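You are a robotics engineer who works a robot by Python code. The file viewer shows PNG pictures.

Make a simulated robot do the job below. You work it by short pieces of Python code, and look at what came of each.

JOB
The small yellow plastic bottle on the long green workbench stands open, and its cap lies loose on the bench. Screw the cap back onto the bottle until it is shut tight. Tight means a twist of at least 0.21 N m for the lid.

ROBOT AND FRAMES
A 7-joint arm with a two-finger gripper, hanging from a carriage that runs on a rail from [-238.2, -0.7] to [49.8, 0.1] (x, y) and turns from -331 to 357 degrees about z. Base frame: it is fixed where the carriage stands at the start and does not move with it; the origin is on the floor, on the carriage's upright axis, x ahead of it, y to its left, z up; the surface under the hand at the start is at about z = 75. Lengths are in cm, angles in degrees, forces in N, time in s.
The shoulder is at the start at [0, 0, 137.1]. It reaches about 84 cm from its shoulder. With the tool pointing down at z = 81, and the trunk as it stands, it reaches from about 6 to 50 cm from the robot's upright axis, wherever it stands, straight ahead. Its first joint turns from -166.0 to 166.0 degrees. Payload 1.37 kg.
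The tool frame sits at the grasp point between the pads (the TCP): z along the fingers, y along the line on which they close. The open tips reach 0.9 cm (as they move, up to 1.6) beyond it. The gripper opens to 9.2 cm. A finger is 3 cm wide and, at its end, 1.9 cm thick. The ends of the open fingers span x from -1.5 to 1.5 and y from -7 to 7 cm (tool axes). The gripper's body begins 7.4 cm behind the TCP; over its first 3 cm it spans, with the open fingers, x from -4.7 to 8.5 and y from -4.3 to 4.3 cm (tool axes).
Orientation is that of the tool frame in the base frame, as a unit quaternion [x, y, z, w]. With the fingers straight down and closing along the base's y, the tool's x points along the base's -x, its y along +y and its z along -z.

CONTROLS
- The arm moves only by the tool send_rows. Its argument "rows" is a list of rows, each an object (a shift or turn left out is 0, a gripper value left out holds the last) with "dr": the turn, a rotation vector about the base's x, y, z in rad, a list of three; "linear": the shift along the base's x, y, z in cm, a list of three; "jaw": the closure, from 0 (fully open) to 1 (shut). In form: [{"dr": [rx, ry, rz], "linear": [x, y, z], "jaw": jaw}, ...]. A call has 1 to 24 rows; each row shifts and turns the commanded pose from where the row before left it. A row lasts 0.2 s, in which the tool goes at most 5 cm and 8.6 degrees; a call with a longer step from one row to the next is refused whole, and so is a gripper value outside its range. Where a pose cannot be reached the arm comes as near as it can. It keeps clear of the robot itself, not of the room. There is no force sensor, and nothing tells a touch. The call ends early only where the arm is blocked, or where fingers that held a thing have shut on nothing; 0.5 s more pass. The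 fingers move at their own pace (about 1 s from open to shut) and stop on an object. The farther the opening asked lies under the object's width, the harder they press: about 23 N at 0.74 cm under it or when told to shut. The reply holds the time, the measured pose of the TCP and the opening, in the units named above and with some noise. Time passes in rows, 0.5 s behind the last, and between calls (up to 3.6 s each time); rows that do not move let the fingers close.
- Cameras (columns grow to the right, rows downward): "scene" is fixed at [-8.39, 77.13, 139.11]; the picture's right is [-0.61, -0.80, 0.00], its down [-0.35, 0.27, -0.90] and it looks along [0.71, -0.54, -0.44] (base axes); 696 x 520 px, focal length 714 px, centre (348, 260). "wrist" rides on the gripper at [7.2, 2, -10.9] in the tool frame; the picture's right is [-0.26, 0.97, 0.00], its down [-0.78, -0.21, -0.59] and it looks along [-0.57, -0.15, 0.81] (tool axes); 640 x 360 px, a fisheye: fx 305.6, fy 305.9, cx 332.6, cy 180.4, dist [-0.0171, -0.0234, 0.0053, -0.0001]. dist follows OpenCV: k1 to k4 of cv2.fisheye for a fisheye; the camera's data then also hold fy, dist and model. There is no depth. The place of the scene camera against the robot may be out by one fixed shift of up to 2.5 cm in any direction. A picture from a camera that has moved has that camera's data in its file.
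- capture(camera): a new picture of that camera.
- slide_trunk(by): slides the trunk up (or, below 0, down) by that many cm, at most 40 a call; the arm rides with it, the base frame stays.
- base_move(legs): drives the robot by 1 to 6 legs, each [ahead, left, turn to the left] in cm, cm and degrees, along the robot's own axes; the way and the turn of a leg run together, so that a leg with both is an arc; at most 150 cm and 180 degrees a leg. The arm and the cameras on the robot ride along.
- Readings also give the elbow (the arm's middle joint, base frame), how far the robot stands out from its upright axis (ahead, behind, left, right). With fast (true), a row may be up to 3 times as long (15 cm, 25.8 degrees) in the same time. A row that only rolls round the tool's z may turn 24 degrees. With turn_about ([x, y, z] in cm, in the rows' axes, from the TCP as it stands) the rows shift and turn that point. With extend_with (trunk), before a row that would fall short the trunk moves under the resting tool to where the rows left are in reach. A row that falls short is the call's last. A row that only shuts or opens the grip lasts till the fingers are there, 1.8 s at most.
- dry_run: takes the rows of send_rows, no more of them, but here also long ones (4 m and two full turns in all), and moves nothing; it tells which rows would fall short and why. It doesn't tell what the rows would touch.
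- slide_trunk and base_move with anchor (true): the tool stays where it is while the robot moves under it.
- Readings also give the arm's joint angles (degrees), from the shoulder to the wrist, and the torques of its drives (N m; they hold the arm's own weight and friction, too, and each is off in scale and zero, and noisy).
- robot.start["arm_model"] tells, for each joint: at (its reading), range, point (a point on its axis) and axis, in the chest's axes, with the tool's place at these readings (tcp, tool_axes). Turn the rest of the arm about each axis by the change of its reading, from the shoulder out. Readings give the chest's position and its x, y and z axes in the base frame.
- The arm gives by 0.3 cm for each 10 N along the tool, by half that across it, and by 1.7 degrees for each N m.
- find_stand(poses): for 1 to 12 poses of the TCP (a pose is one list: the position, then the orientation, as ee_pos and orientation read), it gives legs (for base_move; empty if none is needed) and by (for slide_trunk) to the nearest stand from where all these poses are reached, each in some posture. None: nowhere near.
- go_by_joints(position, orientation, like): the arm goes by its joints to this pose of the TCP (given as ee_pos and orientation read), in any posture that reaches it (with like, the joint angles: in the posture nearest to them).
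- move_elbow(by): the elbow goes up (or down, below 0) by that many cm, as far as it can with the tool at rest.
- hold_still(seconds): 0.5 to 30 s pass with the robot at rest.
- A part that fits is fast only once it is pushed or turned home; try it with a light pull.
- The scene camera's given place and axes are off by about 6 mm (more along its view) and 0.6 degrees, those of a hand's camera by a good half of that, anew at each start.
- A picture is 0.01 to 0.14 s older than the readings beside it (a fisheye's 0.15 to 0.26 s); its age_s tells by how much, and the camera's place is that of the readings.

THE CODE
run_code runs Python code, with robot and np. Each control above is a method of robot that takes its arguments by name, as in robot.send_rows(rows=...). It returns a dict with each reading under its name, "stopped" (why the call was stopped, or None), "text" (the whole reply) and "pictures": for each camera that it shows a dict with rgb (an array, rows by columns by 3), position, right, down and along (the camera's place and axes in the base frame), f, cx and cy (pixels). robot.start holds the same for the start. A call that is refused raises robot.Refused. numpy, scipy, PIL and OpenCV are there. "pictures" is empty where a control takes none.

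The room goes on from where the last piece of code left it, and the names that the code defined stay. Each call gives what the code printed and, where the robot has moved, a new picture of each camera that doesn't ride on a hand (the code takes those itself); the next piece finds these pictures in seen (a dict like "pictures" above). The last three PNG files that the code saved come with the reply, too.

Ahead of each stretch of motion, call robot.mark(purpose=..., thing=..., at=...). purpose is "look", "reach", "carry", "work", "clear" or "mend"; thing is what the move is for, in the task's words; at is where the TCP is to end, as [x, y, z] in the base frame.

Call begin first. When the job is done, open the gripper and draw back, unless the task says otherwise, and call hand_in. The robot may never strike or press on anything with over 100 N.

Request:
begin()

```text
The code runs in /workdir/runs/start0.
time_s: 0.0
ee_pos: [12.39, 34.4, 106.65]
orientation: [0.001, 1.0, -0.001, 0.0]
finger_gap: 9.17
joint angles: [-79.6, -28.2, 91.9, 51.4, 0.0, -115.2, 79.6]
joint torques: [0.0, 9.24, 11.54, 6.63, -0.86, -0.3, -0.2]
elbow: [1.58, 7.99, 119.5]
trunk travel left (down, up): [-41.0, 25.0]
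robot x, y, heading: [-0.22, -0.15, -0.3]
stands out: [33.9, 9.4, 41.4, 14.6]
chest position: [0.01, -0.0, 137.1]
chest axes: [[1.0, 0.0, 0.0], [0.0, 1.0, 0.0], [0.0, 0.0, 1.0]]
at 0 s; pictures: scene
```

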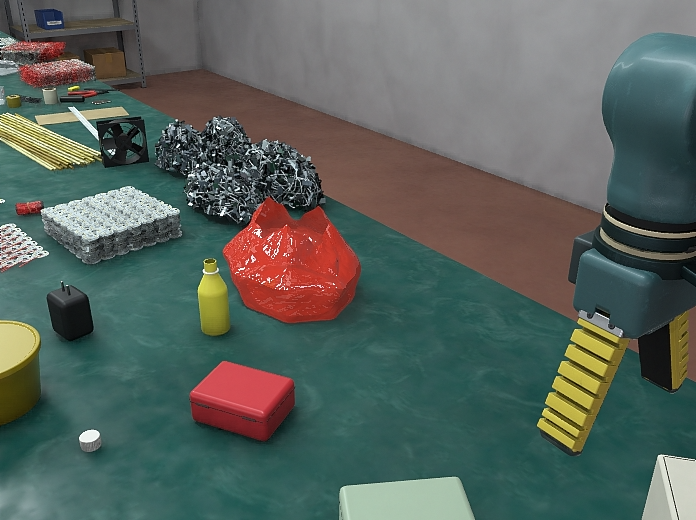

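```python
from PIL import Image
import cv2, json
s=robot.start
print({k:v for k,v in s.items() if k not in('pictures','text')})
p=s['pictures']['scene']
print({k:v for k,v in p.items() if k!='rgb'})
r=robot.capture(camera='wrist')
w=r['pictures']['wrist']
print({k:v for k,v in w.items() if k!='rgb'})
Image.fromarray(w['rgb']).resize((1280,720),Image.LANCZOS).save('w0.png')
im=Image.fromarray(p['rgb'])
im.crop((170,240,270,350)).resize((900,990),Image.BICUBIC).save('b.png')
im.crop((60,410,120,470)).resize((900,900),Image.BICUBIC).save('c.png')
```

```text
{'stopped': None, 'time_s': 0.0, 'ee_pos': [12.39, 34.4, 106.65], 'orientation': [0.001, 1.0, -0.001, 0.0], 'finger_gap': 9.17, 'joint angles': [-79.6, -28.2, 91.9, 51.4, 0.0, -115.2, 79.6], 'joint torques': [0.0, 9.24, 11.54, 6.63, -0.86, -0.3, -0.2], 'elbow': [1.58, 7.99, 119.5], 'trunk travel left (down, up)': [-41.0, 25.0], 'robot x, y, heading': [-0.22, -0.15, -0.3], 'stands out': [33.9, 9.4, 41.4, 14.6], 'chest position': [0.01, -0.0, 137.1], 'chest axes': [[1.0, 0.0, 0.0], [0.0, 1.0, 0.0], [0.0, 0.0, 1.0]], 'arm_model': {'at': [-79.57, -28.19, 91.93, 51.41, 0.0, -115.16, 79.57], 'range': [[-164.0, 164.0], [-66.0, 124.0], [-26.0, 95.0], [2.0, 147.0], [-164.0, 164.0], [-115.0, 115.0], [-172.0, 172.0]], 'point': [[0.0, 0.0, 9.83], [0.0, 0.0, 0.0], [-1.33, -7.24, -13.74], [1.48, 8.03, -17.49], [3.28, 17.8, -16.7], [12.46, 34.33, -8.28], [12.46, 34.33, -15.28]], 'axis': [[0.0, 0.0, -1.0], [0.9835, -0.1811, 0.0], [0.9835, -0.1811, 0.0], [0.9835, -0.1811, 0.0], [0.1639, 0.8901, 0.4252], [0.9835, -0.1811, 0.0], [0.0, 0.0, -1.0]], 'slides': [False, False, False, False, False, False, False], 'tcp': [12.46, 34.33, -30.58], 'tool_axes': [[-1.0, 0.0001, 0.0], [0.0001, 1.0, 0.0], [0.0, 0.0, -1.0]]}}
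{'position': array([ -8.39,  77.13, 139.11]), 'right': array([-0.606 , -0.7955,  0.    ]), 'down': array([-0.3488,  0.2657, -0.8988]), 'along': array([ 0.715 , -0.5446, -0.4384]), 'f': 714.3, 'cx': 348.0, 'cy': 260.0, 'age_s': 0.083}
{'position': array([  5.19,  36.41, 117.51]), 'right': array([0.2622, 0.9651, 0.001 ]), 'down': array([ 0.7801, -0.2125,  0.5884]), 'along': array([ 0.568 , -0.1536, -0.8086]), 'f': 305.6, 'cx': 332.6, 'cy': 180.4, 'fy': 305.9, 'dist': array([-0.0171, -0.0234,  0.0053, -0.0001]), 'model': 'fisheye', 'age_s': 0.185}
at 0 s; pictures: w0.png, b.png, c.png
```

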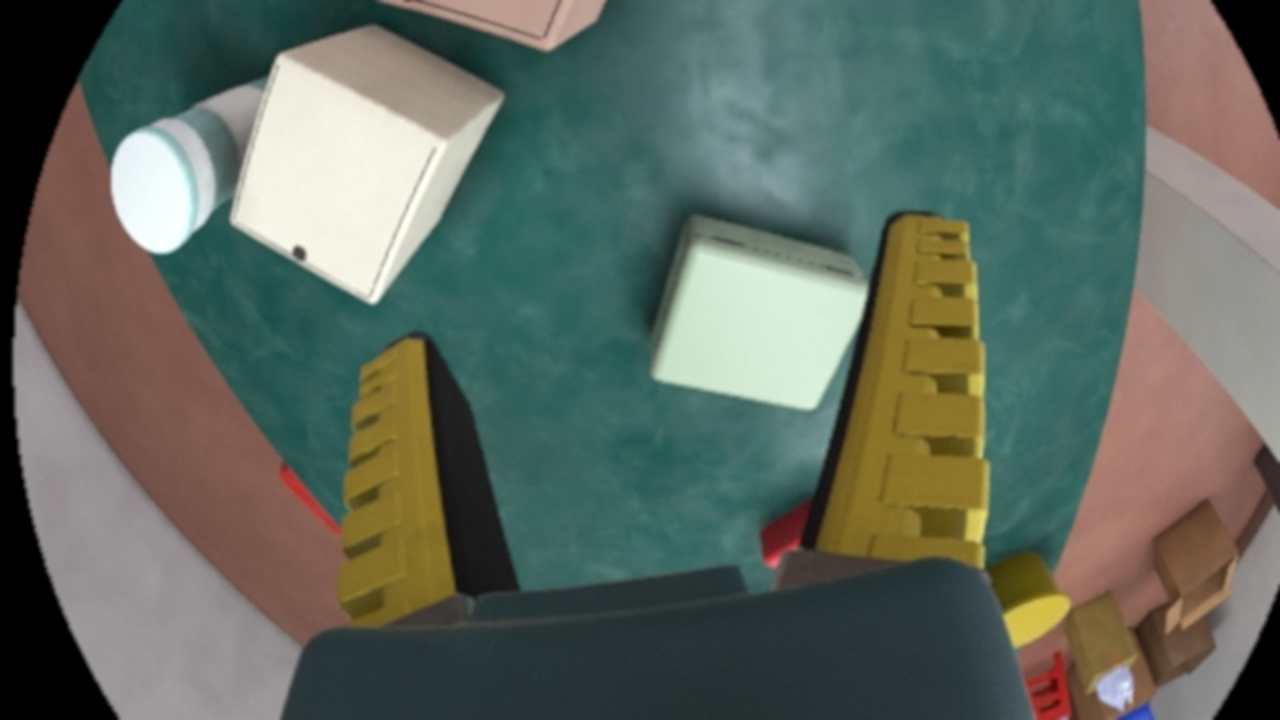

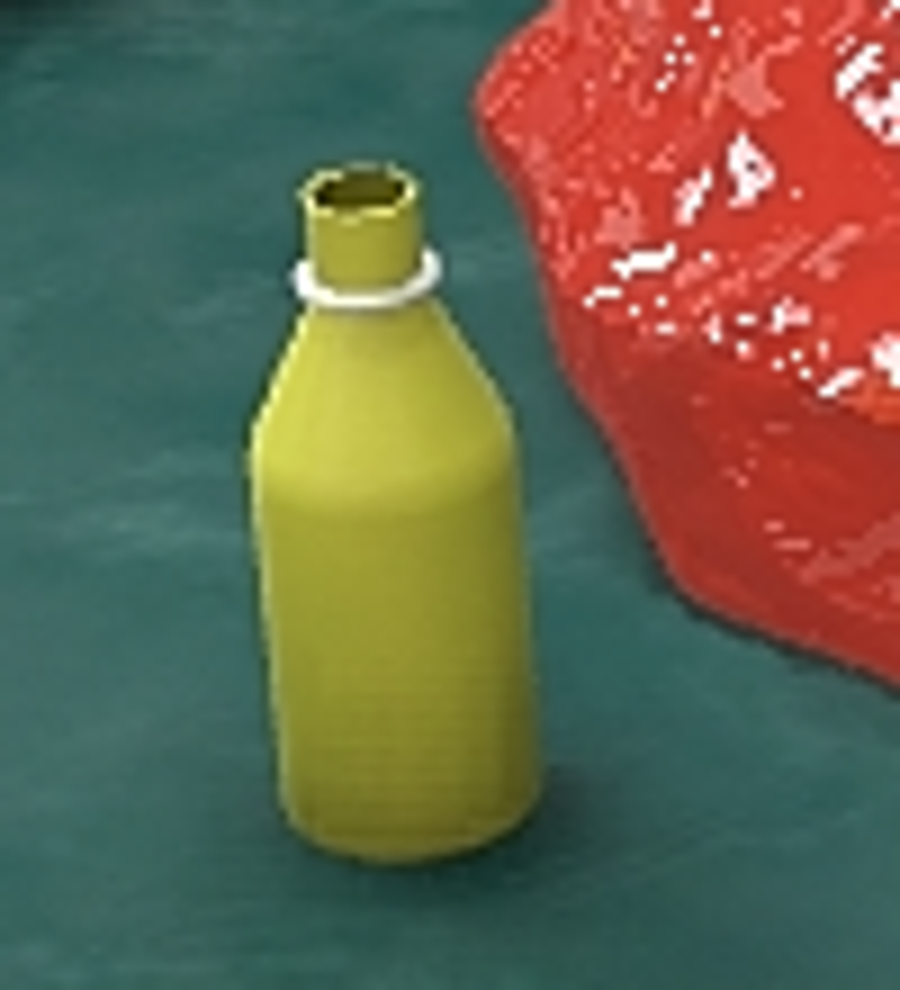

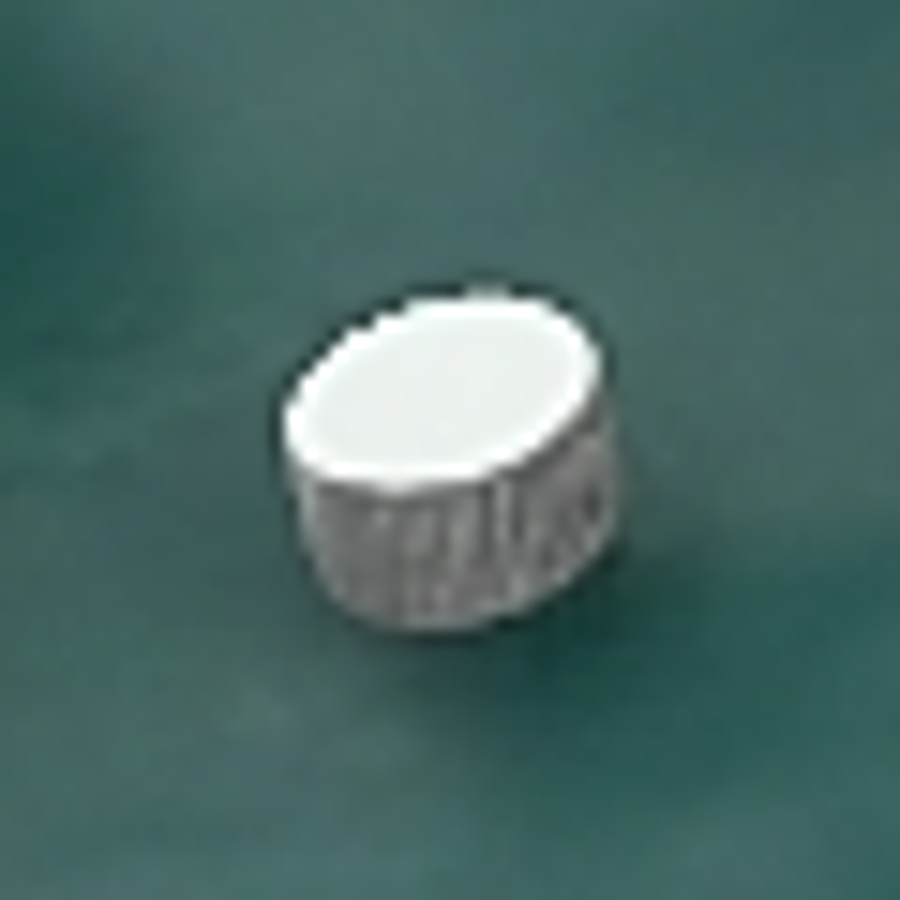

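```python
from scipy.spatial.transform import Rotation as Rot
def ray(c,u,v):
    if c.get('model')=='fisheye':
        K=np.array([[c['f'],0,c['cx']],[0,c['fy'],c['cy']],[0,0,1.]])
        x,y=cv2.fisheye.undistortPoints(np.array([[[u,v]]],float),K,np.array(c['dist'],float))[0,0]
    else:
        x,y=(u-c['cx'])/c['f'],(v-c['cy'])/c['f']
    d=x*np.array(c['right'])+y*np.array(c['down'])+np.array(c['along'])
    return np.array(c['position'],float),d/np.linalg.norm(d)
def onz(c,u,v,z):
    o,d=ray(c,u,v); return o+d*(z-o[2])/d[2]
def proj(c,P):
    P=np.atleast_2d(np.array(P,float))-np.array(c['position'])
    q=P@np.array([c['right'],c['down'],c['along']]).T
    if c.get('model')=='fisheye':
        r=np.hypot(q[:,0],q[:,1]); th=np.arctan2(r,q[:,2]); k=c['dist']
        td=th*(1+k[0]*th**2+k[1]*th**4+k[2]*th**6+k[3]*th**8)
        return np.c_[c['cx']+c['f']*td*q[:,0]/r,c['cy']+c['fy']*td*q[:,1]/r]
    return np.c_[c['cx']+c['f']*q[:,0]/q[:,2],c['cy']+c['f']*q[:,1]/q[:,2]]
S0=p; W0=w
for n,(u,v) in dict(cap=(91,446),bottle=(215.5,328),redbox1=(264,442),redbox2=(193,421),redbox3=(295,405),bag=(295,322),bagl=(245,308),black=(72,333),tub=(10,420),green=(400,480),edge1=(420,240),edge2=(570,320)).items():
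    P=onz(p,u,v,75); d=(P-p['position'])@p['along']; print(n,P.round(1),'cm/px',round(d/p['f'],4))
B=onz(p,215.5,328,75)
for z in (85,86,87,88,89): print(z,proj(p,[B[0],B[1],z]))
print(proj(p,[[12.39,34.4+4.6,105.75],[12.39,34.4-4.6,105.75]]))
```

```text
cap [71.9 59.1 75. ] cm/px 0.1335
bottle [88.8 31.6 75. ] cm/px 0.1713
redbox1 [58.6 40.3 75. ] cm/px 0.1345
redbox2 [68.4 45.9 75. ] cm/px 0.14
redbox3 [62.8 32.6 75. ] cm/px 0.1446
bag [82.2 19.7 75. ] cm/px 0.1738
bagl [91.7 24.2 75. ] cm/px 0.1799
black [102.1  51.7  75. ] cm/px 0.1693
tub [84.2 66.2 75. ] cm/px 0.1403
green [42.1 30.5 75. ] cm/px 0.1255
edge1 [ 94.6 -21.   75. ] cm/px 0.2172
edge2 [ 53.7 -18.9  75. ] cm/px 0.1746
85 [[210.52606221 276.06848477]]
86 [[210.0132913  270.66611154]]
87 [[209.49668084 265.22328626]]
88 [[208.97618756 259.73955287]]
89 [[208.45176752 254.21444845]]
[[600.17743013 439.18174881]
 [671.91618836 391.33726158]]
at 0 s; pictures: none, as the robot has not moved
```

```python
T=[];E=[]
for i in range(12):
    r=robot.capture(camera='scene'); T.append(r.get('joint torques')); E.append(r.get('ee_pos'))
print(r.keys()); print(r['text']); print(T,E)
im=Image.fromarray(r['pictures']['scene']['rgb'])
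im.crop((500,260,696,520)).resize((980,1300),Image.BICUBIC).save('b.png')
im.resize((1392,1040),Image.BICUBIC).save('c.png')
for P in ([71.9,59.1,76.5],[71,57,76.5],[70,55,76.5],[88.8,31.6,88]):
    print(P,robot.find_stand(poses=[P+[0,1,0,0]])['text'])
```

```text
dict_keys(['stopped', 'text', 'taken', 'pictures'])
taken
[None, None, None, None, None, None, None, None, None, None, None, None] [None, None, None, None, None, None, None, None, None, None, None, None]
[71.9, 59.1, 76.5] legs: None
by: None
[71, 57, 76.5] legs: None
by: None
[70, 55, 76.5] legs: [[49.46, 0.14, 0.0]]
by: -40.0
[88.8, 31.6, 88] legs: [[49.46, 0.14, 0.0]]
by: -20.0
at 0 s; pictures: scene, b.png, c.png
```

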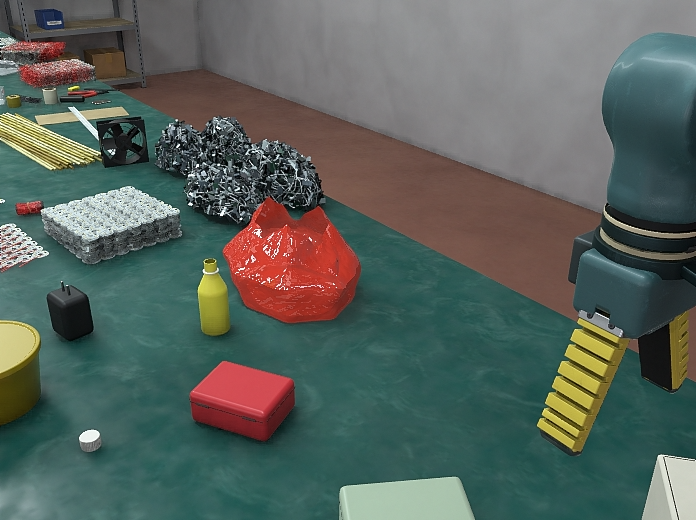

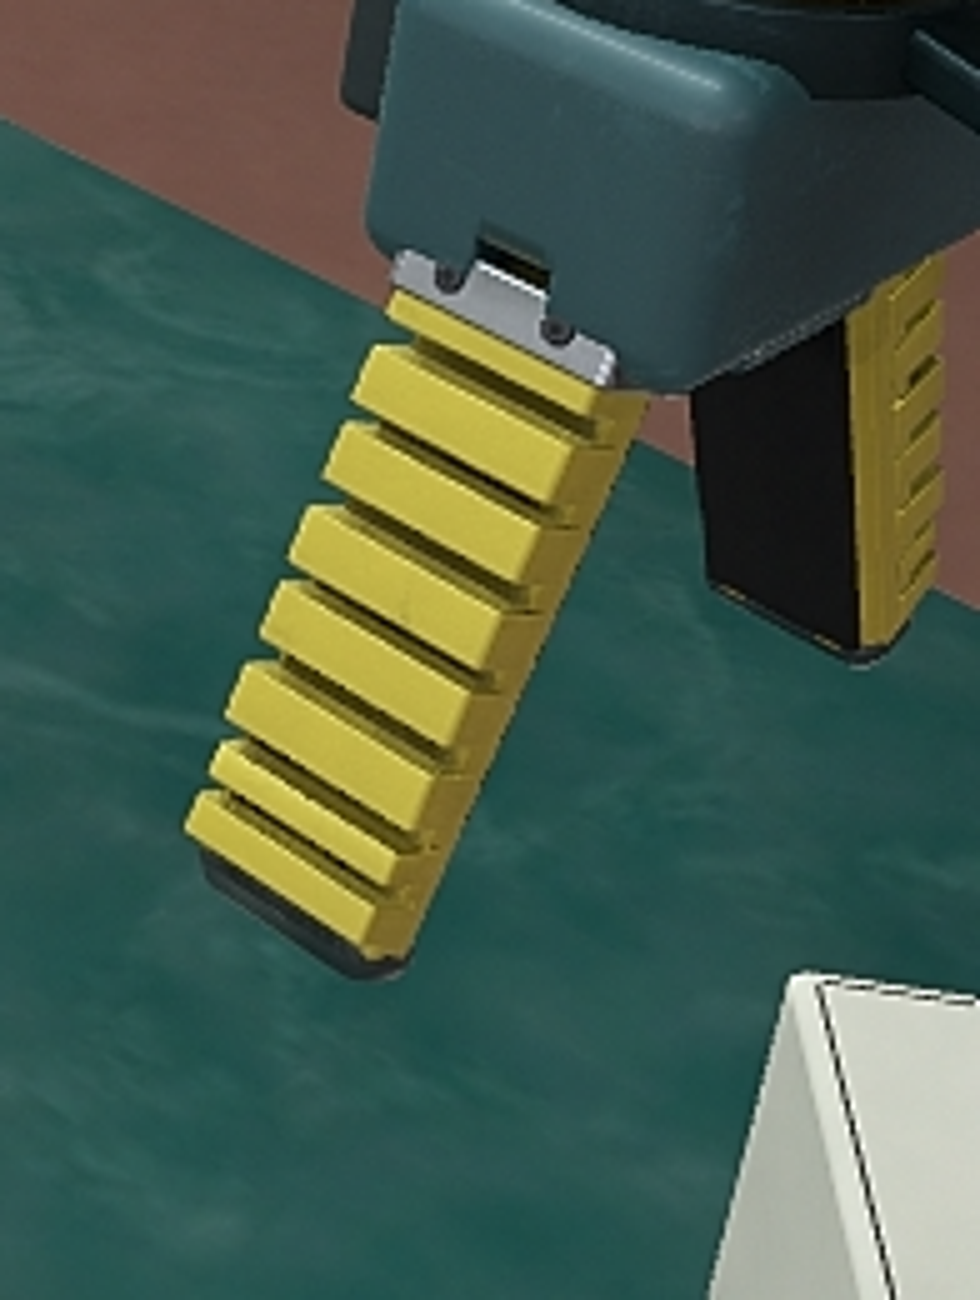

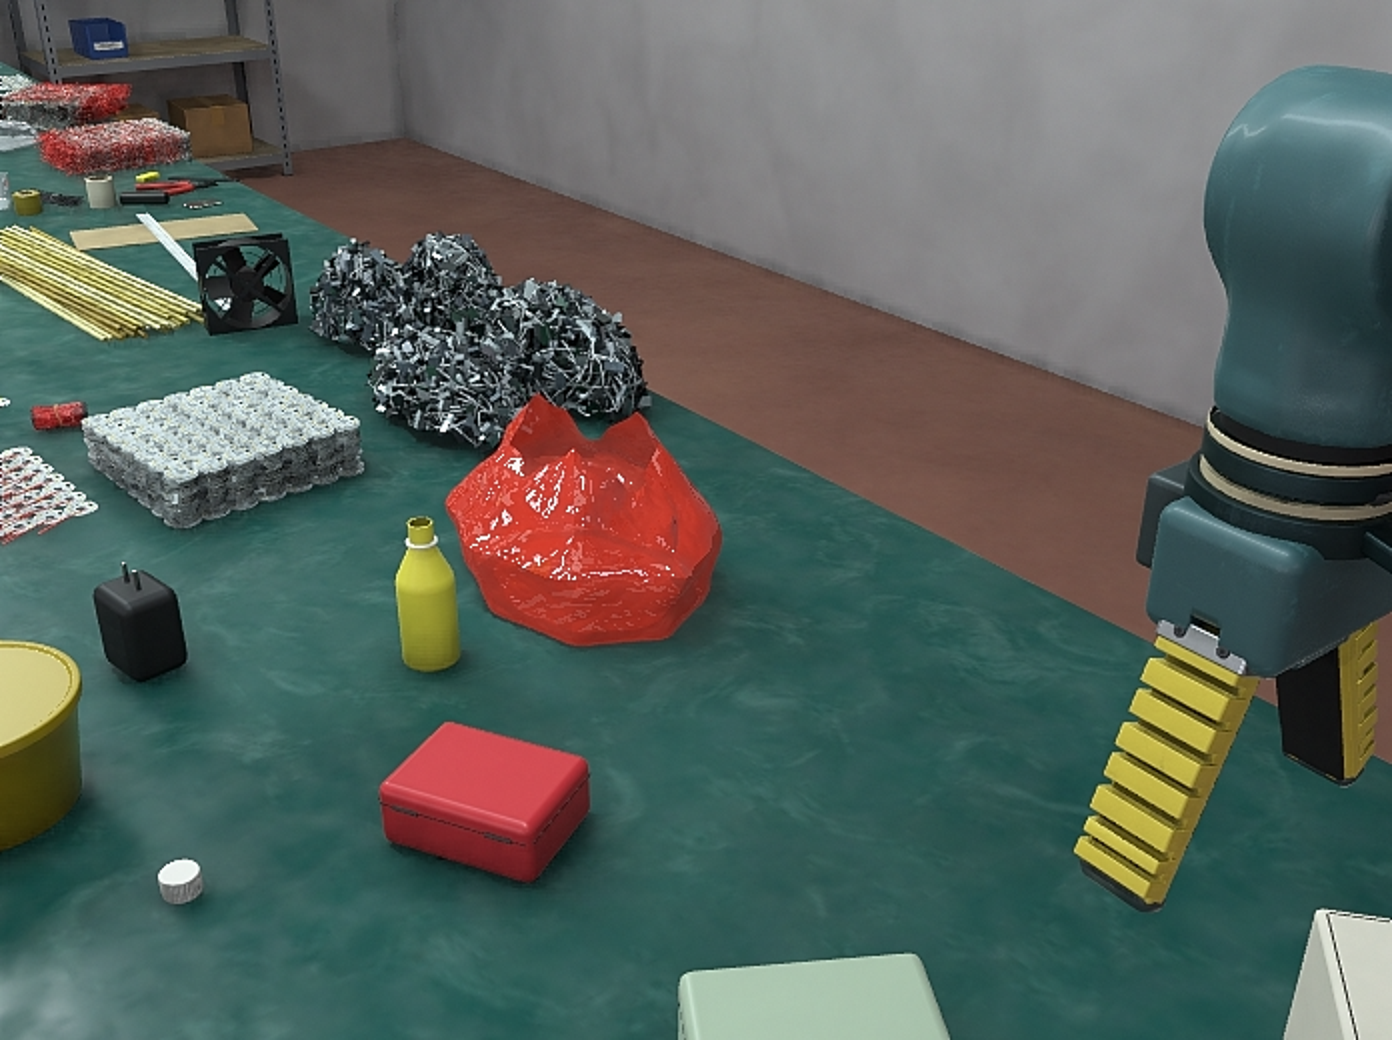

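```python
from scipy.optimize import least_squares
def adj(c,t,w=(0,0,0)):
    R=Rot.from_rotvec(w); d=dict(c); d['position']=np.array(c['position'])+t
    for k in('right','down','along'): d[k]=R.apply(c[k])
    return d
tcp=np.array([12.42,34.37,106.6])
fs=[((1.5,-5.2,-0.8),(641.2,376.6)),((-1.5,-5.2,-0.8),(671.6,390.6)),((1.5,7,0.2),(536.6,425.2)),((-1.5,7,0.2),(571.6,448.6)),((-1.5,5.2,-0.8),(581.6,452.6))]
pairs=[((340,486),(407.5,204)),((458.5,477.5),(327.5,188.5)),((660,455),(187,151.5))]
def tri(rs):
    A=sum(np.eye(3)-np.outer(d,d) for o,d in rs); b=sum((np.eye(3)-np.outer(d,d))@o for o,d in rs)
    return np.linalg.solve(A,b)
def res(x):
    c=adj(S0,x[:3],x[3:6]); o=[]
    for P,uv in fs: o+=list((proj(c,tcp+P)[0]-uv)/3)
    for a,b in pairs:
        P=tri([ray(c,*a),ray(W0,*b)]); o+=list((proj(c,P)[0]-a)/2)
    return np.r_[o,x[:3]/1.7,x[3:6]/0.008]
f=least_squares(res,np.zeros(6)); print(f.x,f.fun.round(1))
S1=adj(S0,f.x[:3],f.x[3:6])
for a,b in pairs: print(tri([ray(S1,*a),ray(W0,*b)]))
print(onz(S1,91,446,75),onz(S1,215.5,328,75))
for P,uv in fs: print(P,proj(W0,tcp+P)*2)
```

```text
[-8.47823128e-01 -2.16949643e+00 -6.89054589e-01  3.93586020e-04
  4.63472289e-03  4.59545727e-03] [-1.6 -0.6  0.2  0.9 -0.4  0.1  0.1  0.2  1.7 -0.9  0.3  0.9 -0.   0.
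 -0.4 -0.3 -0.5 -1.3 -0.4  0.   0.6  0.6]
[38.44268595 39.8125644  81.38463584]
[31.72106407 28.44927557 81.50859081]
[16.96598508 14.93499189 88.07926677]
[69.51560408 57.60850582 75.        ] [86.10803759 30.75373519 75.        ]
(1.5, -5.2, -0.8) [[486.13696031 416.30696474]]
(-1.5, -5.2, -0.8) [[435.02981397 323.84312358]]
(1.5, 7, 0.2) [[970.40080214 337.21285272]]
(-1.5, 7, 0.2) [[970.98898436 220.11409914]]
(-1.5, 5.2, -0.8) [[877.54400002 216.06720798]]
at 0 s; pictures: none, as the robot has not moved
```

```python
robot.mark(purpose='reach',thing='cap',at=[69.5,57.6,77])
r=robot.base_move(legs=[[50.0,0.15,0]])
print(r['text'])
LOG=[]
def snap(name=None,r=None):
    w=robot.capture(camera='wrist')['pictures']['wrist']; s=robot.capture(camera='scene')['pictures']['scene']
    LOG.append(dict(w=w,s=s,r=r))
    if name: Image.fromarray(w['rgb']).resize((1280,720),Image.LANCZOS).save(name)
    return w,s
W1,_=snap('w1.png',r)
print(proj(W1,[[69.5,57.6,76],[86.1,30.7,87]])*2)
```

```text
time_s: 3.0
ee_pos: [61.83, 34.57, 106.5]
orientation: [-0.001, 1.0, 0.0, 0.0]
finger_gap: 9.17
joint angles: [-79.6, -28.2, 91.9, 51.4, 0.0, -115.2, 79.6]
joint torques: [-0.22, 8.45, 11.81, 6.84, -0.9, -0.28, -0.16]
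elbow: [50.97, 8.08, 119.77]
trunk travel left (down, up): [-41.0, 25.0]
robot x, y, heading: [49.44, 0.2, 0.4]
stands out: [33.9, 9.4, 41.4, 14.6]
chest position: [49.43, 0.05, 137.1]
chest axes: [[1.0, 0.0032, 0.0], [-0.0032, 1.0, 0.0], [0.0, 0.0, 1.0]]
[[987.81897573 133.01776313]
 [700.58356065 471.96741946]]
at 3 s; pictures: scene, w1.png
```

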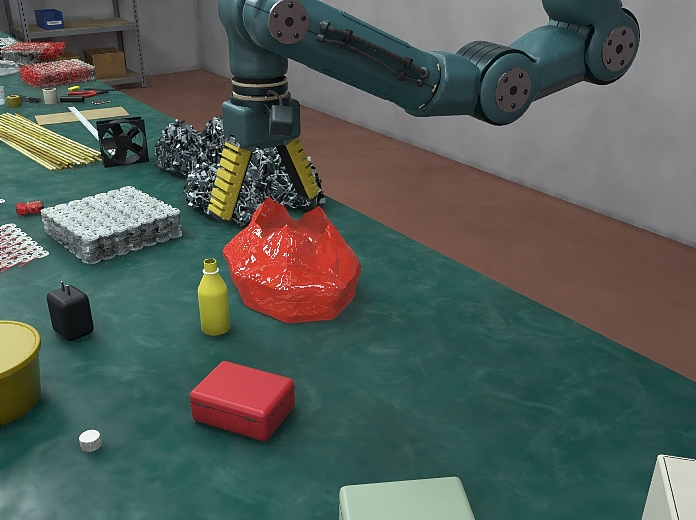

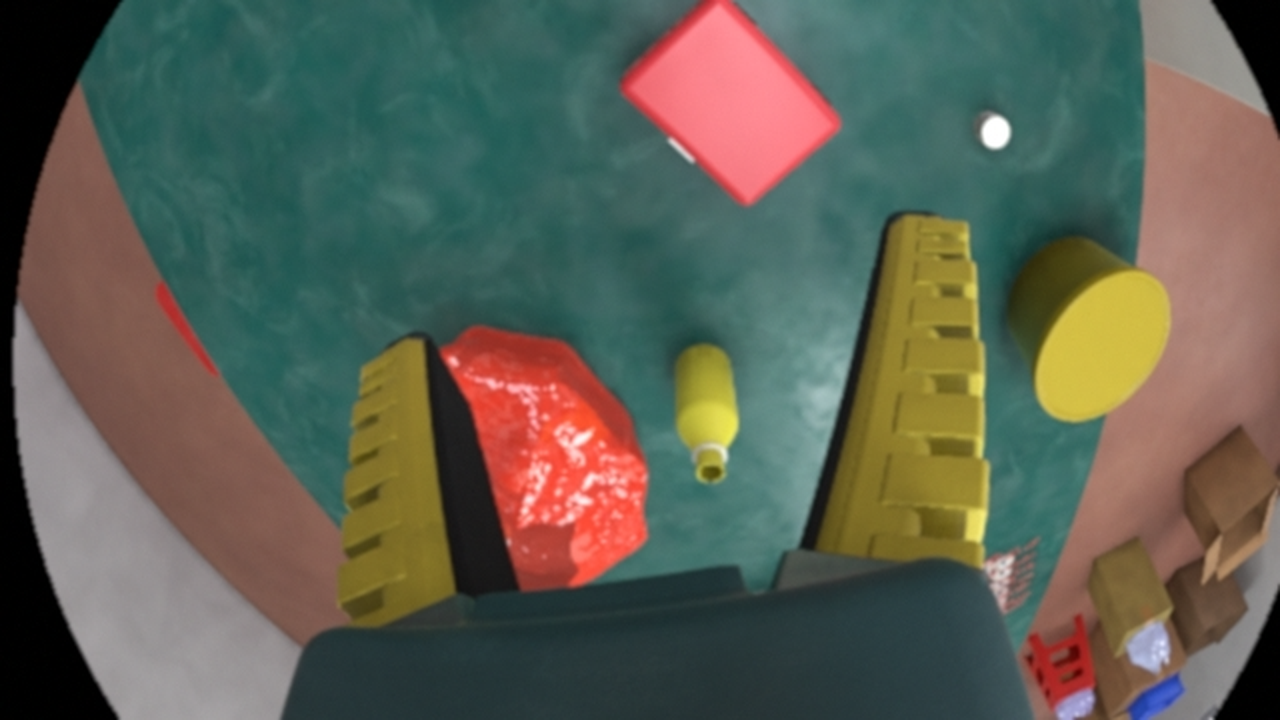

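```python
def crop(c,u,v,h,name,k=None,marks=None):
    k=k or int(900/(2*h)); u0,v0=int(u-h),int(v-h)
    im=np.array(Image.fromarray(c['rgb']).crop((u0,v0,u0+2*h,v0+2*h)).resize((2*h*k,2*h*k),Image.BICUBIC))
    if marks is not None:
        for m in marks: cv2.circle(im,(int((m[0]-u0+.5)*k),int((m[1]-v0+.5)*k)),1,(255,0,0),-1)
    if name: Image.fromarray(im).save(name); print(name,'origin',u0,v0,'k',k)
    return im
crop(W1,497,66,20,'a.png'); crop(W1,353,207,45,'b.png'); crop(LOG[-1]['s'],262,170,60,'c.png')
print(tri([ray(S1,89.2,435.6),ray(W1,497.3,65.7)]),onz(W1,497.3,65.7,76.6))
print(tri([ray(S1,209.5,260.7),ray(W1,355.2,235.2)]))
def Q(yaw,lean=0,ldir=None):
    R=Rot.from_euler('z',yaw,degrees=True)*Rot.from_quat([0,1,0,0])
    if lean:
        a=np.radians(yaw if ldir is None else ldir)
        R=Rot.from_rotvec(np.radians(lean)*np.array([np.sin(a),-np.cos(a),0]))*R
    return R
print(Q(71,10).apply([0,0,1]))
for lean in (0,2,4,6,8,10):
    print(lean,robot.find_stand(poses=[[69.5,58,76.7]+list(Q(71,lean).as_quat())])['text'])
```

```text
a.png origin 477 46 k 22
b.png origin 308 162 k 10
c.png origin 202 110 k 7
[69.06254082 57.67076749 77.06481955] [69.22666669 57.91083097 76.6       ]
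[84.31533085 31.63277847 88.64624886]
[ 0.05653432  0.16418758 -0.98480775]
0 legs: None
by: None
2 legs: None
by: None
4 legs: None
by: None
6 legs: []
by: -40.0
8 legs: []
by: -40.0
10 legs: []
by: -40.0
at 3 s; pictures: scene, a.png, b.png, c.png
```

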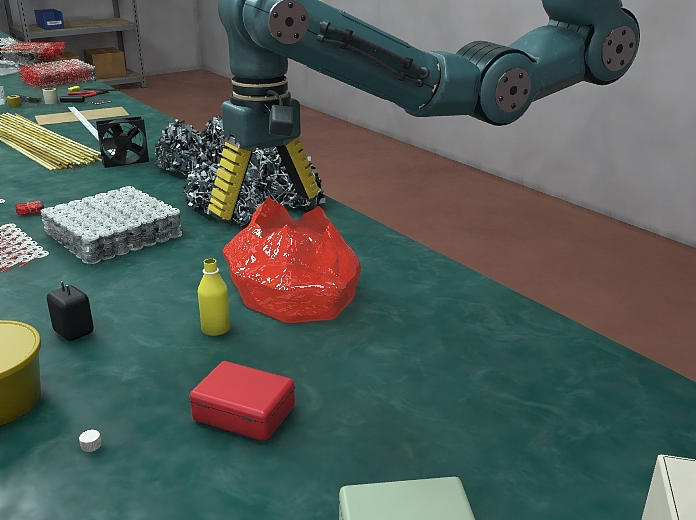

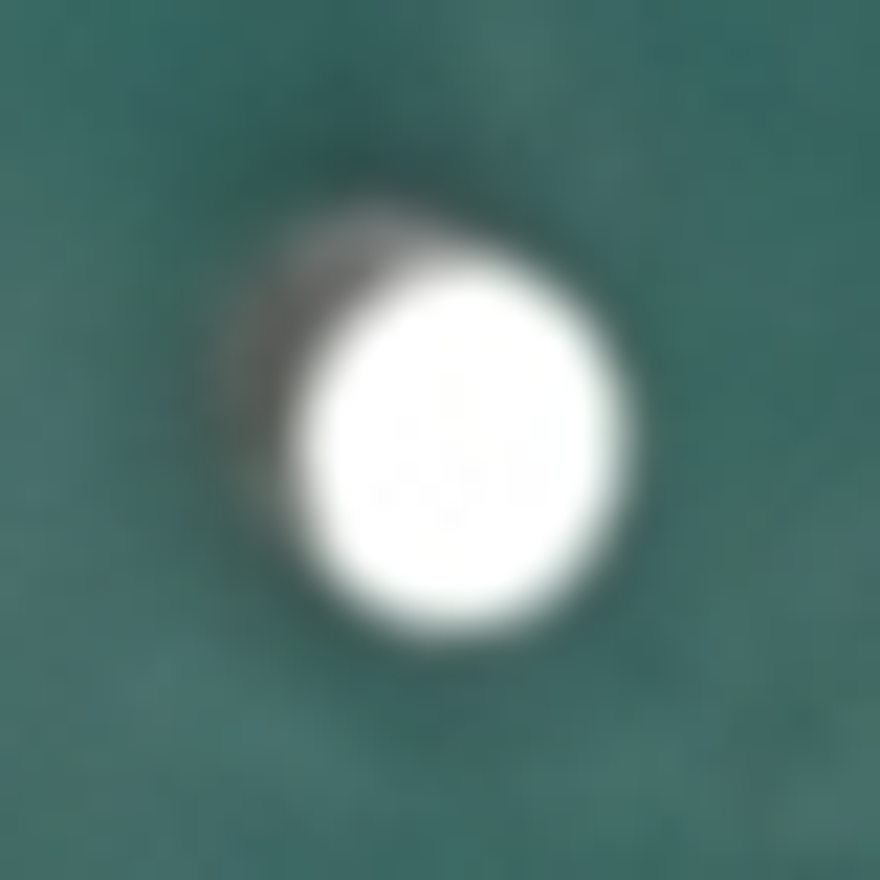

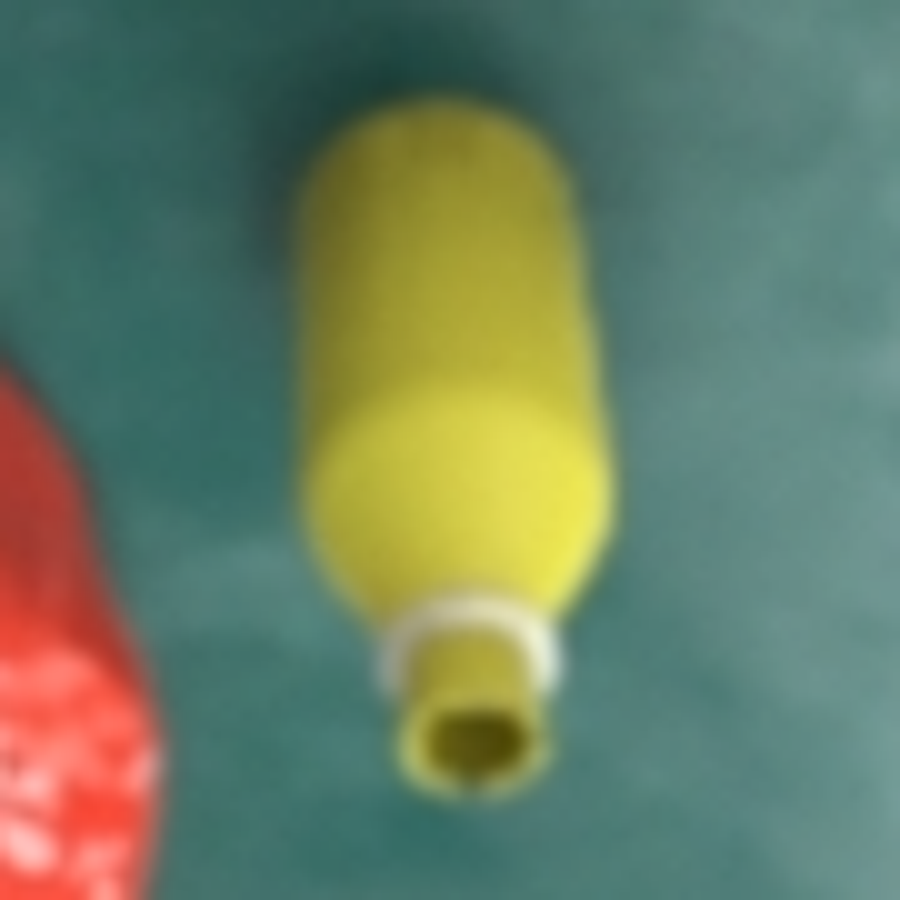

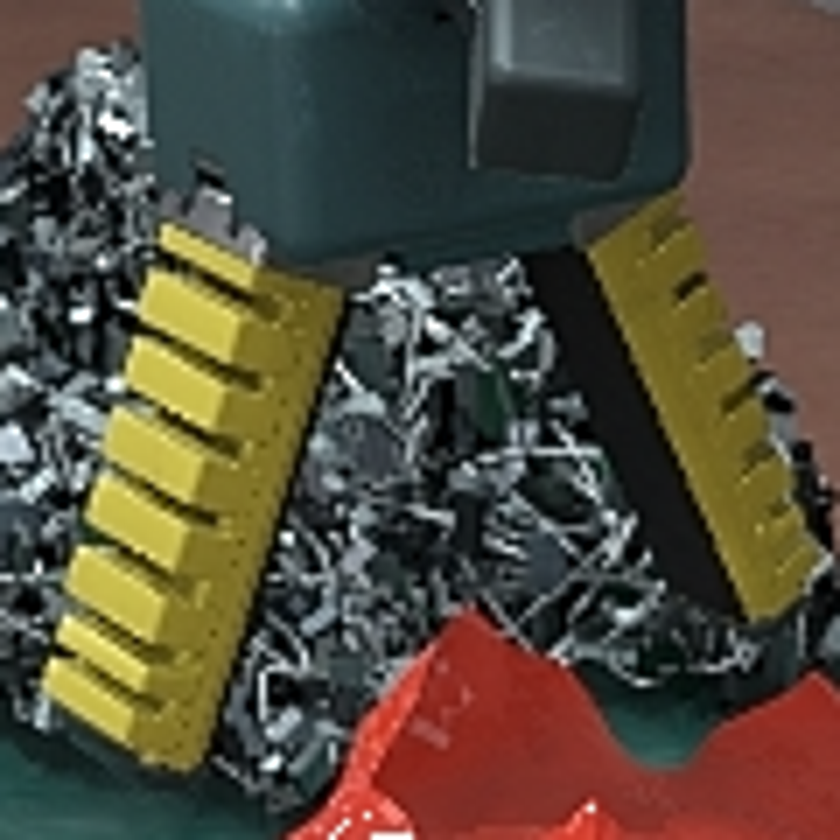

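```python
last=r
def pose(r): return np.array(r['ee_pos'],float),Rot.from_quat(r['orientation'])
def mkrows(p0,R0,p1,R1,n=None,jaw=None,step=3.5,ang=7,ease=False):
    d=np.array(p1,float)-p0; w=(R1*R0.inv()).as_rotvec()
    n=n or int(max(1,np.ceil(np.linalg.norm(d)/step),np.ceil(np.degrees(np.linalg.norm(w))/ang)))
    fr=np.ones(n)
    if ease and n>3: fr[0]=fr[-1]=0.5
    fr/=fr.sum()
    rows=[dict(linear=list(map(float,d*f)),dr=list(map(float,w*f))) for f in fr]
    if jaw is not None:
        for x in rows: x['jaw']=jaw
    return rows
p0,R0=pose(last)
for z in (114.8,110,106.5):
  for lean in (0,2,3,4,5,6):
    t=robot.dry_run(rows=mkrows(p0,R0,[69.15,57.8,z],Q(71.1,lean),n=1))
    print(z,lean,t['text'].replace('\n',' | '))
```

```text
114.8 0 every row is in reach
114.8 2 every row is in reach
114.8 3 every row is in reach
114.8 4 every row is in reach
114.8 5 every row is in reach
114.8 6 every row is in reach
110 0 every row is in reach
110 2 every row is in reach
110 3 every row is in reach
110 4 every row is in reach
110 5 every row is in reach
110 6 every row is in reach
106.5 0 would fall short: row 1 (row 1: the arm is stretched; short by 0.4 cm and 1.0 degrees; the last pose is in reach with the trunk moved by -5.0 cm; with extend_with the robot looks for a place from which the rows are in reach)
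106.5 2 every row is in reach
106.5 3 every row is in reach
106.5 4 every row is in reach
106.5 5 every row is in reach
106.5 6 every row is in reach
at 3 s; pictures: scene
```

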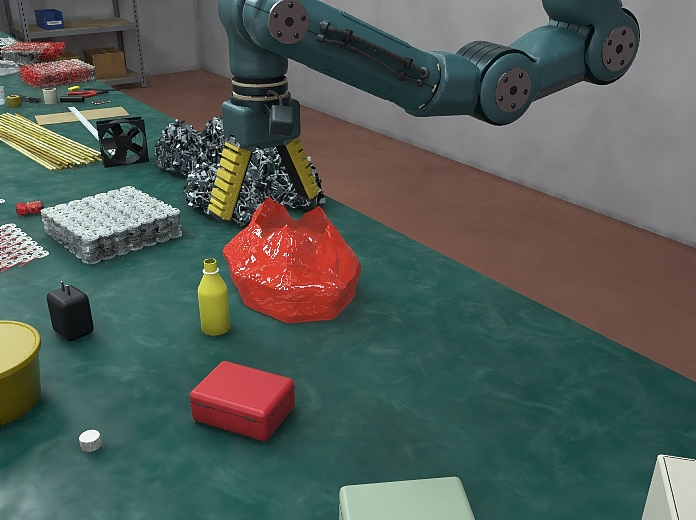

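```python
robot.mark(purpose='reach',thing='cap',at=[69.15,57.8,76.8])
CP,CR=np.array([68.6,56.2,106.5]),Q(71.1)
r=robot.send_rows(rows=mkrows(p0,R0,CP,CR,n=11,jaw=0.42,ease=True)); print(r['text'])
W2,_=snap('w2.png',r)
if not r['stopped']:
    r=robot.slide_trunk(by=-21); print(r['text'])
    W3,_=snap('w3.png',r)
last=r
```

```text
time_s: 5.9
ee_pos: [68.44, 56.05, 106.62]
orientation: [-0.582, 0.813, -0.001, -0.001]
finger_gap: 5.48
joint angles: [-76.9, 61.3, 21.8, 9.1, 0.0, -92.4, 5.9]
joint torques: [-0.4, 20.62, 11.88, 6.89, -1.0, -0.38, -0.13]
elbow: [56.06, 29.03, 131.28]
joints allow a turn about the tool's z of: [160.0, -170.0]
trunk travel left (down, up): [-41.0, 25.0]
robot x, y, heading: [49.48, 0.2, 0.4]
stands out: [33.9, 9.4, 60.9, 9.4]
chest position: [49.48, 0.07, 137.1]
chest axes: [[1.0, 0.0032, 0.0], [-0.0032, 1.0, 0.0001], [0.0, -0.0001, 1.0]]
time_s: 9.2
ee_pos: [68.53, 56.18, 85.45]
orientation: [-0.582, 0.813, -0.001, 0.0]
finger_gap: 5.48
joint angles: [-76.9, 60.0, 18.5, 16.0, 0.0, -94.7, 6.0]
joint torques: [-0.31, 21.11, 12.38, 6.51, -0.94, -0.35, -0.15]
elbow: [56.07, 28.74, 108.87]
trunk travel left (down, up): [-20.0, 46.0]
robot x, y, heading: [49.48, 0.2, 0.4]
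stands out: [33.9, 9.4, 60.8, 9.4]
chest position: [49.49, 0.05, 116.38]
chest axes: [[1.0, 0.0032, 0.0], [-0.0032, 1.0, 0.0], [0.0, 0.0, 1.0]]
at 9 s; pictures: scene, w2.png, w3.png
```

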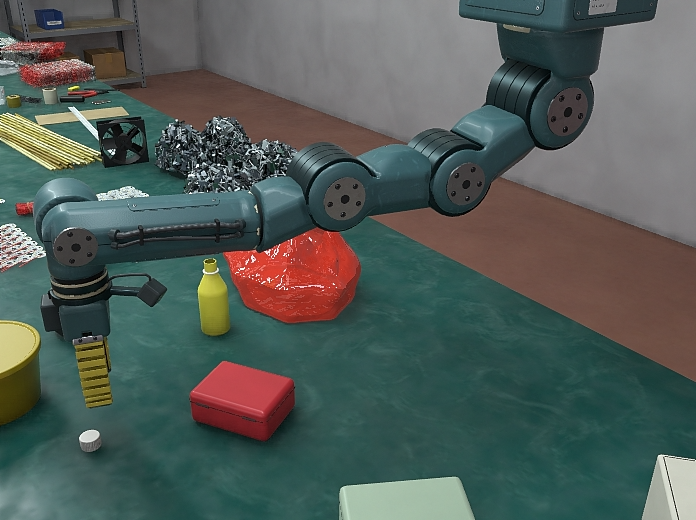

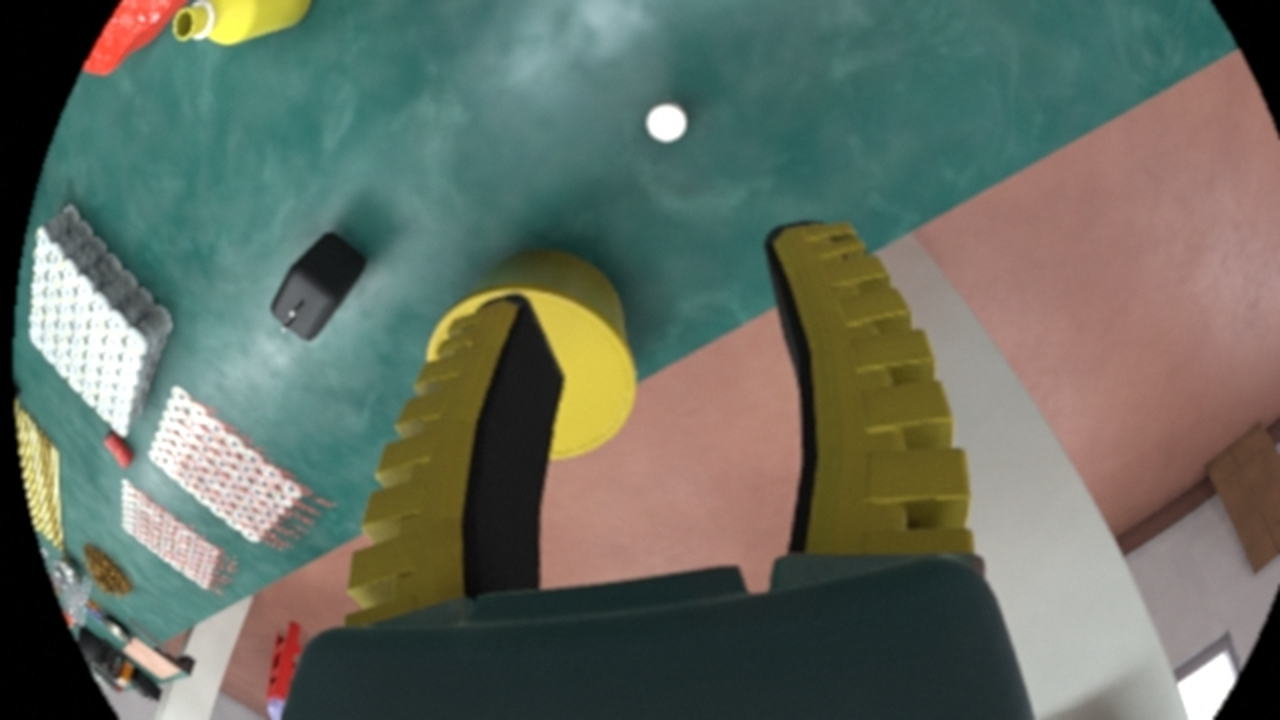

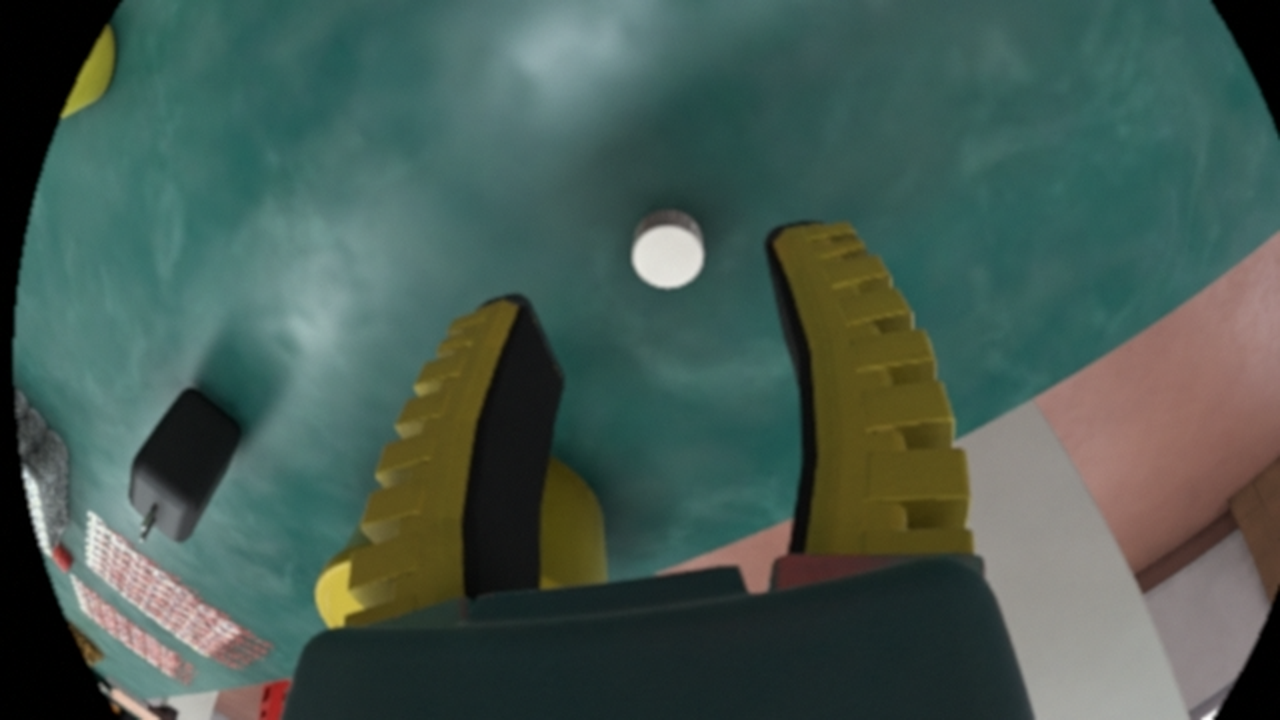

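```python
from scipy.ndimage import map_coordinates, gaussian_filter
def avg(cam,n=5):
    L=[robot.capture(camera=cam)['pictures'][cam] for i in range(n)]
    d=dict(L[-1]); d['rgb']=np.mean([x['rgb'] for x in L],0).round().astype(np.uint8)
    d['pstd']=np.std([x['position'] for x in L],0)
    for k in('position','right','down','along'): d[k]=np.mean([x[k] for x in L],0)
    return d
W3=avg('wrist'); S3=avg('scene'); print(W3['pstd'],W3['position'])
def edgepts(c,u,v,r0,r1,ch=0,n=48):
    im=c['rgb'][:,:,ch].astype(float); out=[]
    rr=np.arange(r0,r1,0.1)
    for a in np.linspace(0,2*np.pi,n,endpoint=False):
        pr=map_coordinates(im,[v+rr*np.sin(a),u+rr*np.cos(a)],order=3)
        g=-np.gradient(gaussian_filter(pr,4)); i=np.argmax(g); out.append([u+rr[i]*np.cos(a),v+rr[i]*np.sin(a)])
    return np.array(out)
E={}
for nm,c,u,v,a,b in (('W1',W1,497.5,65.7,4,13),('W2',W2,333,61,5,15),('W3',W3,333.5,128,10,24),('S',S3,89,435.4,3,15)):
    E[nm]=edgepts(c,u,v,a,b); print(nm,cv2.fitEllipse(E[nm].astype(np.float32)))
cen={k:cv2.fitEllipse(v.astype(np.float32))[0] for k,v in E.items()}
print(tri([ray(W1,*cen['W1']),ray(W2,*cen['W2']),ray(W3,*cen['W3'])]),tri([ray(W2,*cen['W2']),ray(W3,*cen['W3'])]))
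def circ(c,pts,z):
    P=np.array([onz(c,*q,z)[:2] for q in pts]); f=least_squares(lambda x:np.linalg.norm(P-x[:2],axis=1)-x[2],[*P.mean(0),1]); return f.x.round(3),f.fun.std().round(3)
for z in (76,76.5,77,77.5):
    print(z,[circ(c,E[n],z)[0] for n,c in (('W1',W1),('W2',W2),('W3',W3),('S',S1))])
crop(W3,333,125,30,'a.png',marks=E['W3']); crop(S3,93,390,70,'b.png'); crop(W2,115,40,40,'c.png')
```

```text
[0. 0. 0.] [64.32 49.99 96.41]
W1 ((497.4692077636719, 65.80789947509766), (14.417506217956543, 16.58934211730957), 11.305926322937012)
W2 ((332.86260986328125, 61.02687454223633), (18.380826950073242, 19.6190128326416), 88.84803771972656)
W3 ((333.513671875, 127.95289611816406), (31.205432891845703, 35.8623161315918), 89.82460021972656)
S ((88.88170623779297, 435.714599609375), (11.96732234954834, 21.030075073242188), 74.02110290527344)
[69.81783531 58.38431548 75.6974732 ] [69.7646524  58.10693641 76.55190869]
76 [array([69.474, 58.275,  1.338]), array([69.858, 58.214,  1.332]), array([69.919, 58.369,  1.313]), array([70.442, 57.404,  1.282])]
76.5 [array([69.294, 58.012,  1.322]), array([69.791, 58.114,  1.316]), array([69.781, 58.164,  1.28 ]), array([69.804, 57.545,  1.272])]
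77 [array([69.113, 57.748,  1.305]), array([69.724, 58.014,  1.3  ]), array([69.644, 57.959,  1.248]), array([69.166, 57.686,  1.261])]
77.5 [array([68.932, 57.485,  1.289]), array([69.657, 57.914,  1.284]), array([69.507, 57.753,  1.216]), array([68.527, 57.826,  1.251])]
a.png origin 303 95 k 15
b.png origin 23 320 k 6
c.png origin 75 0 k 11
at 9 s; pictures: a.png, b.png, c.png
```

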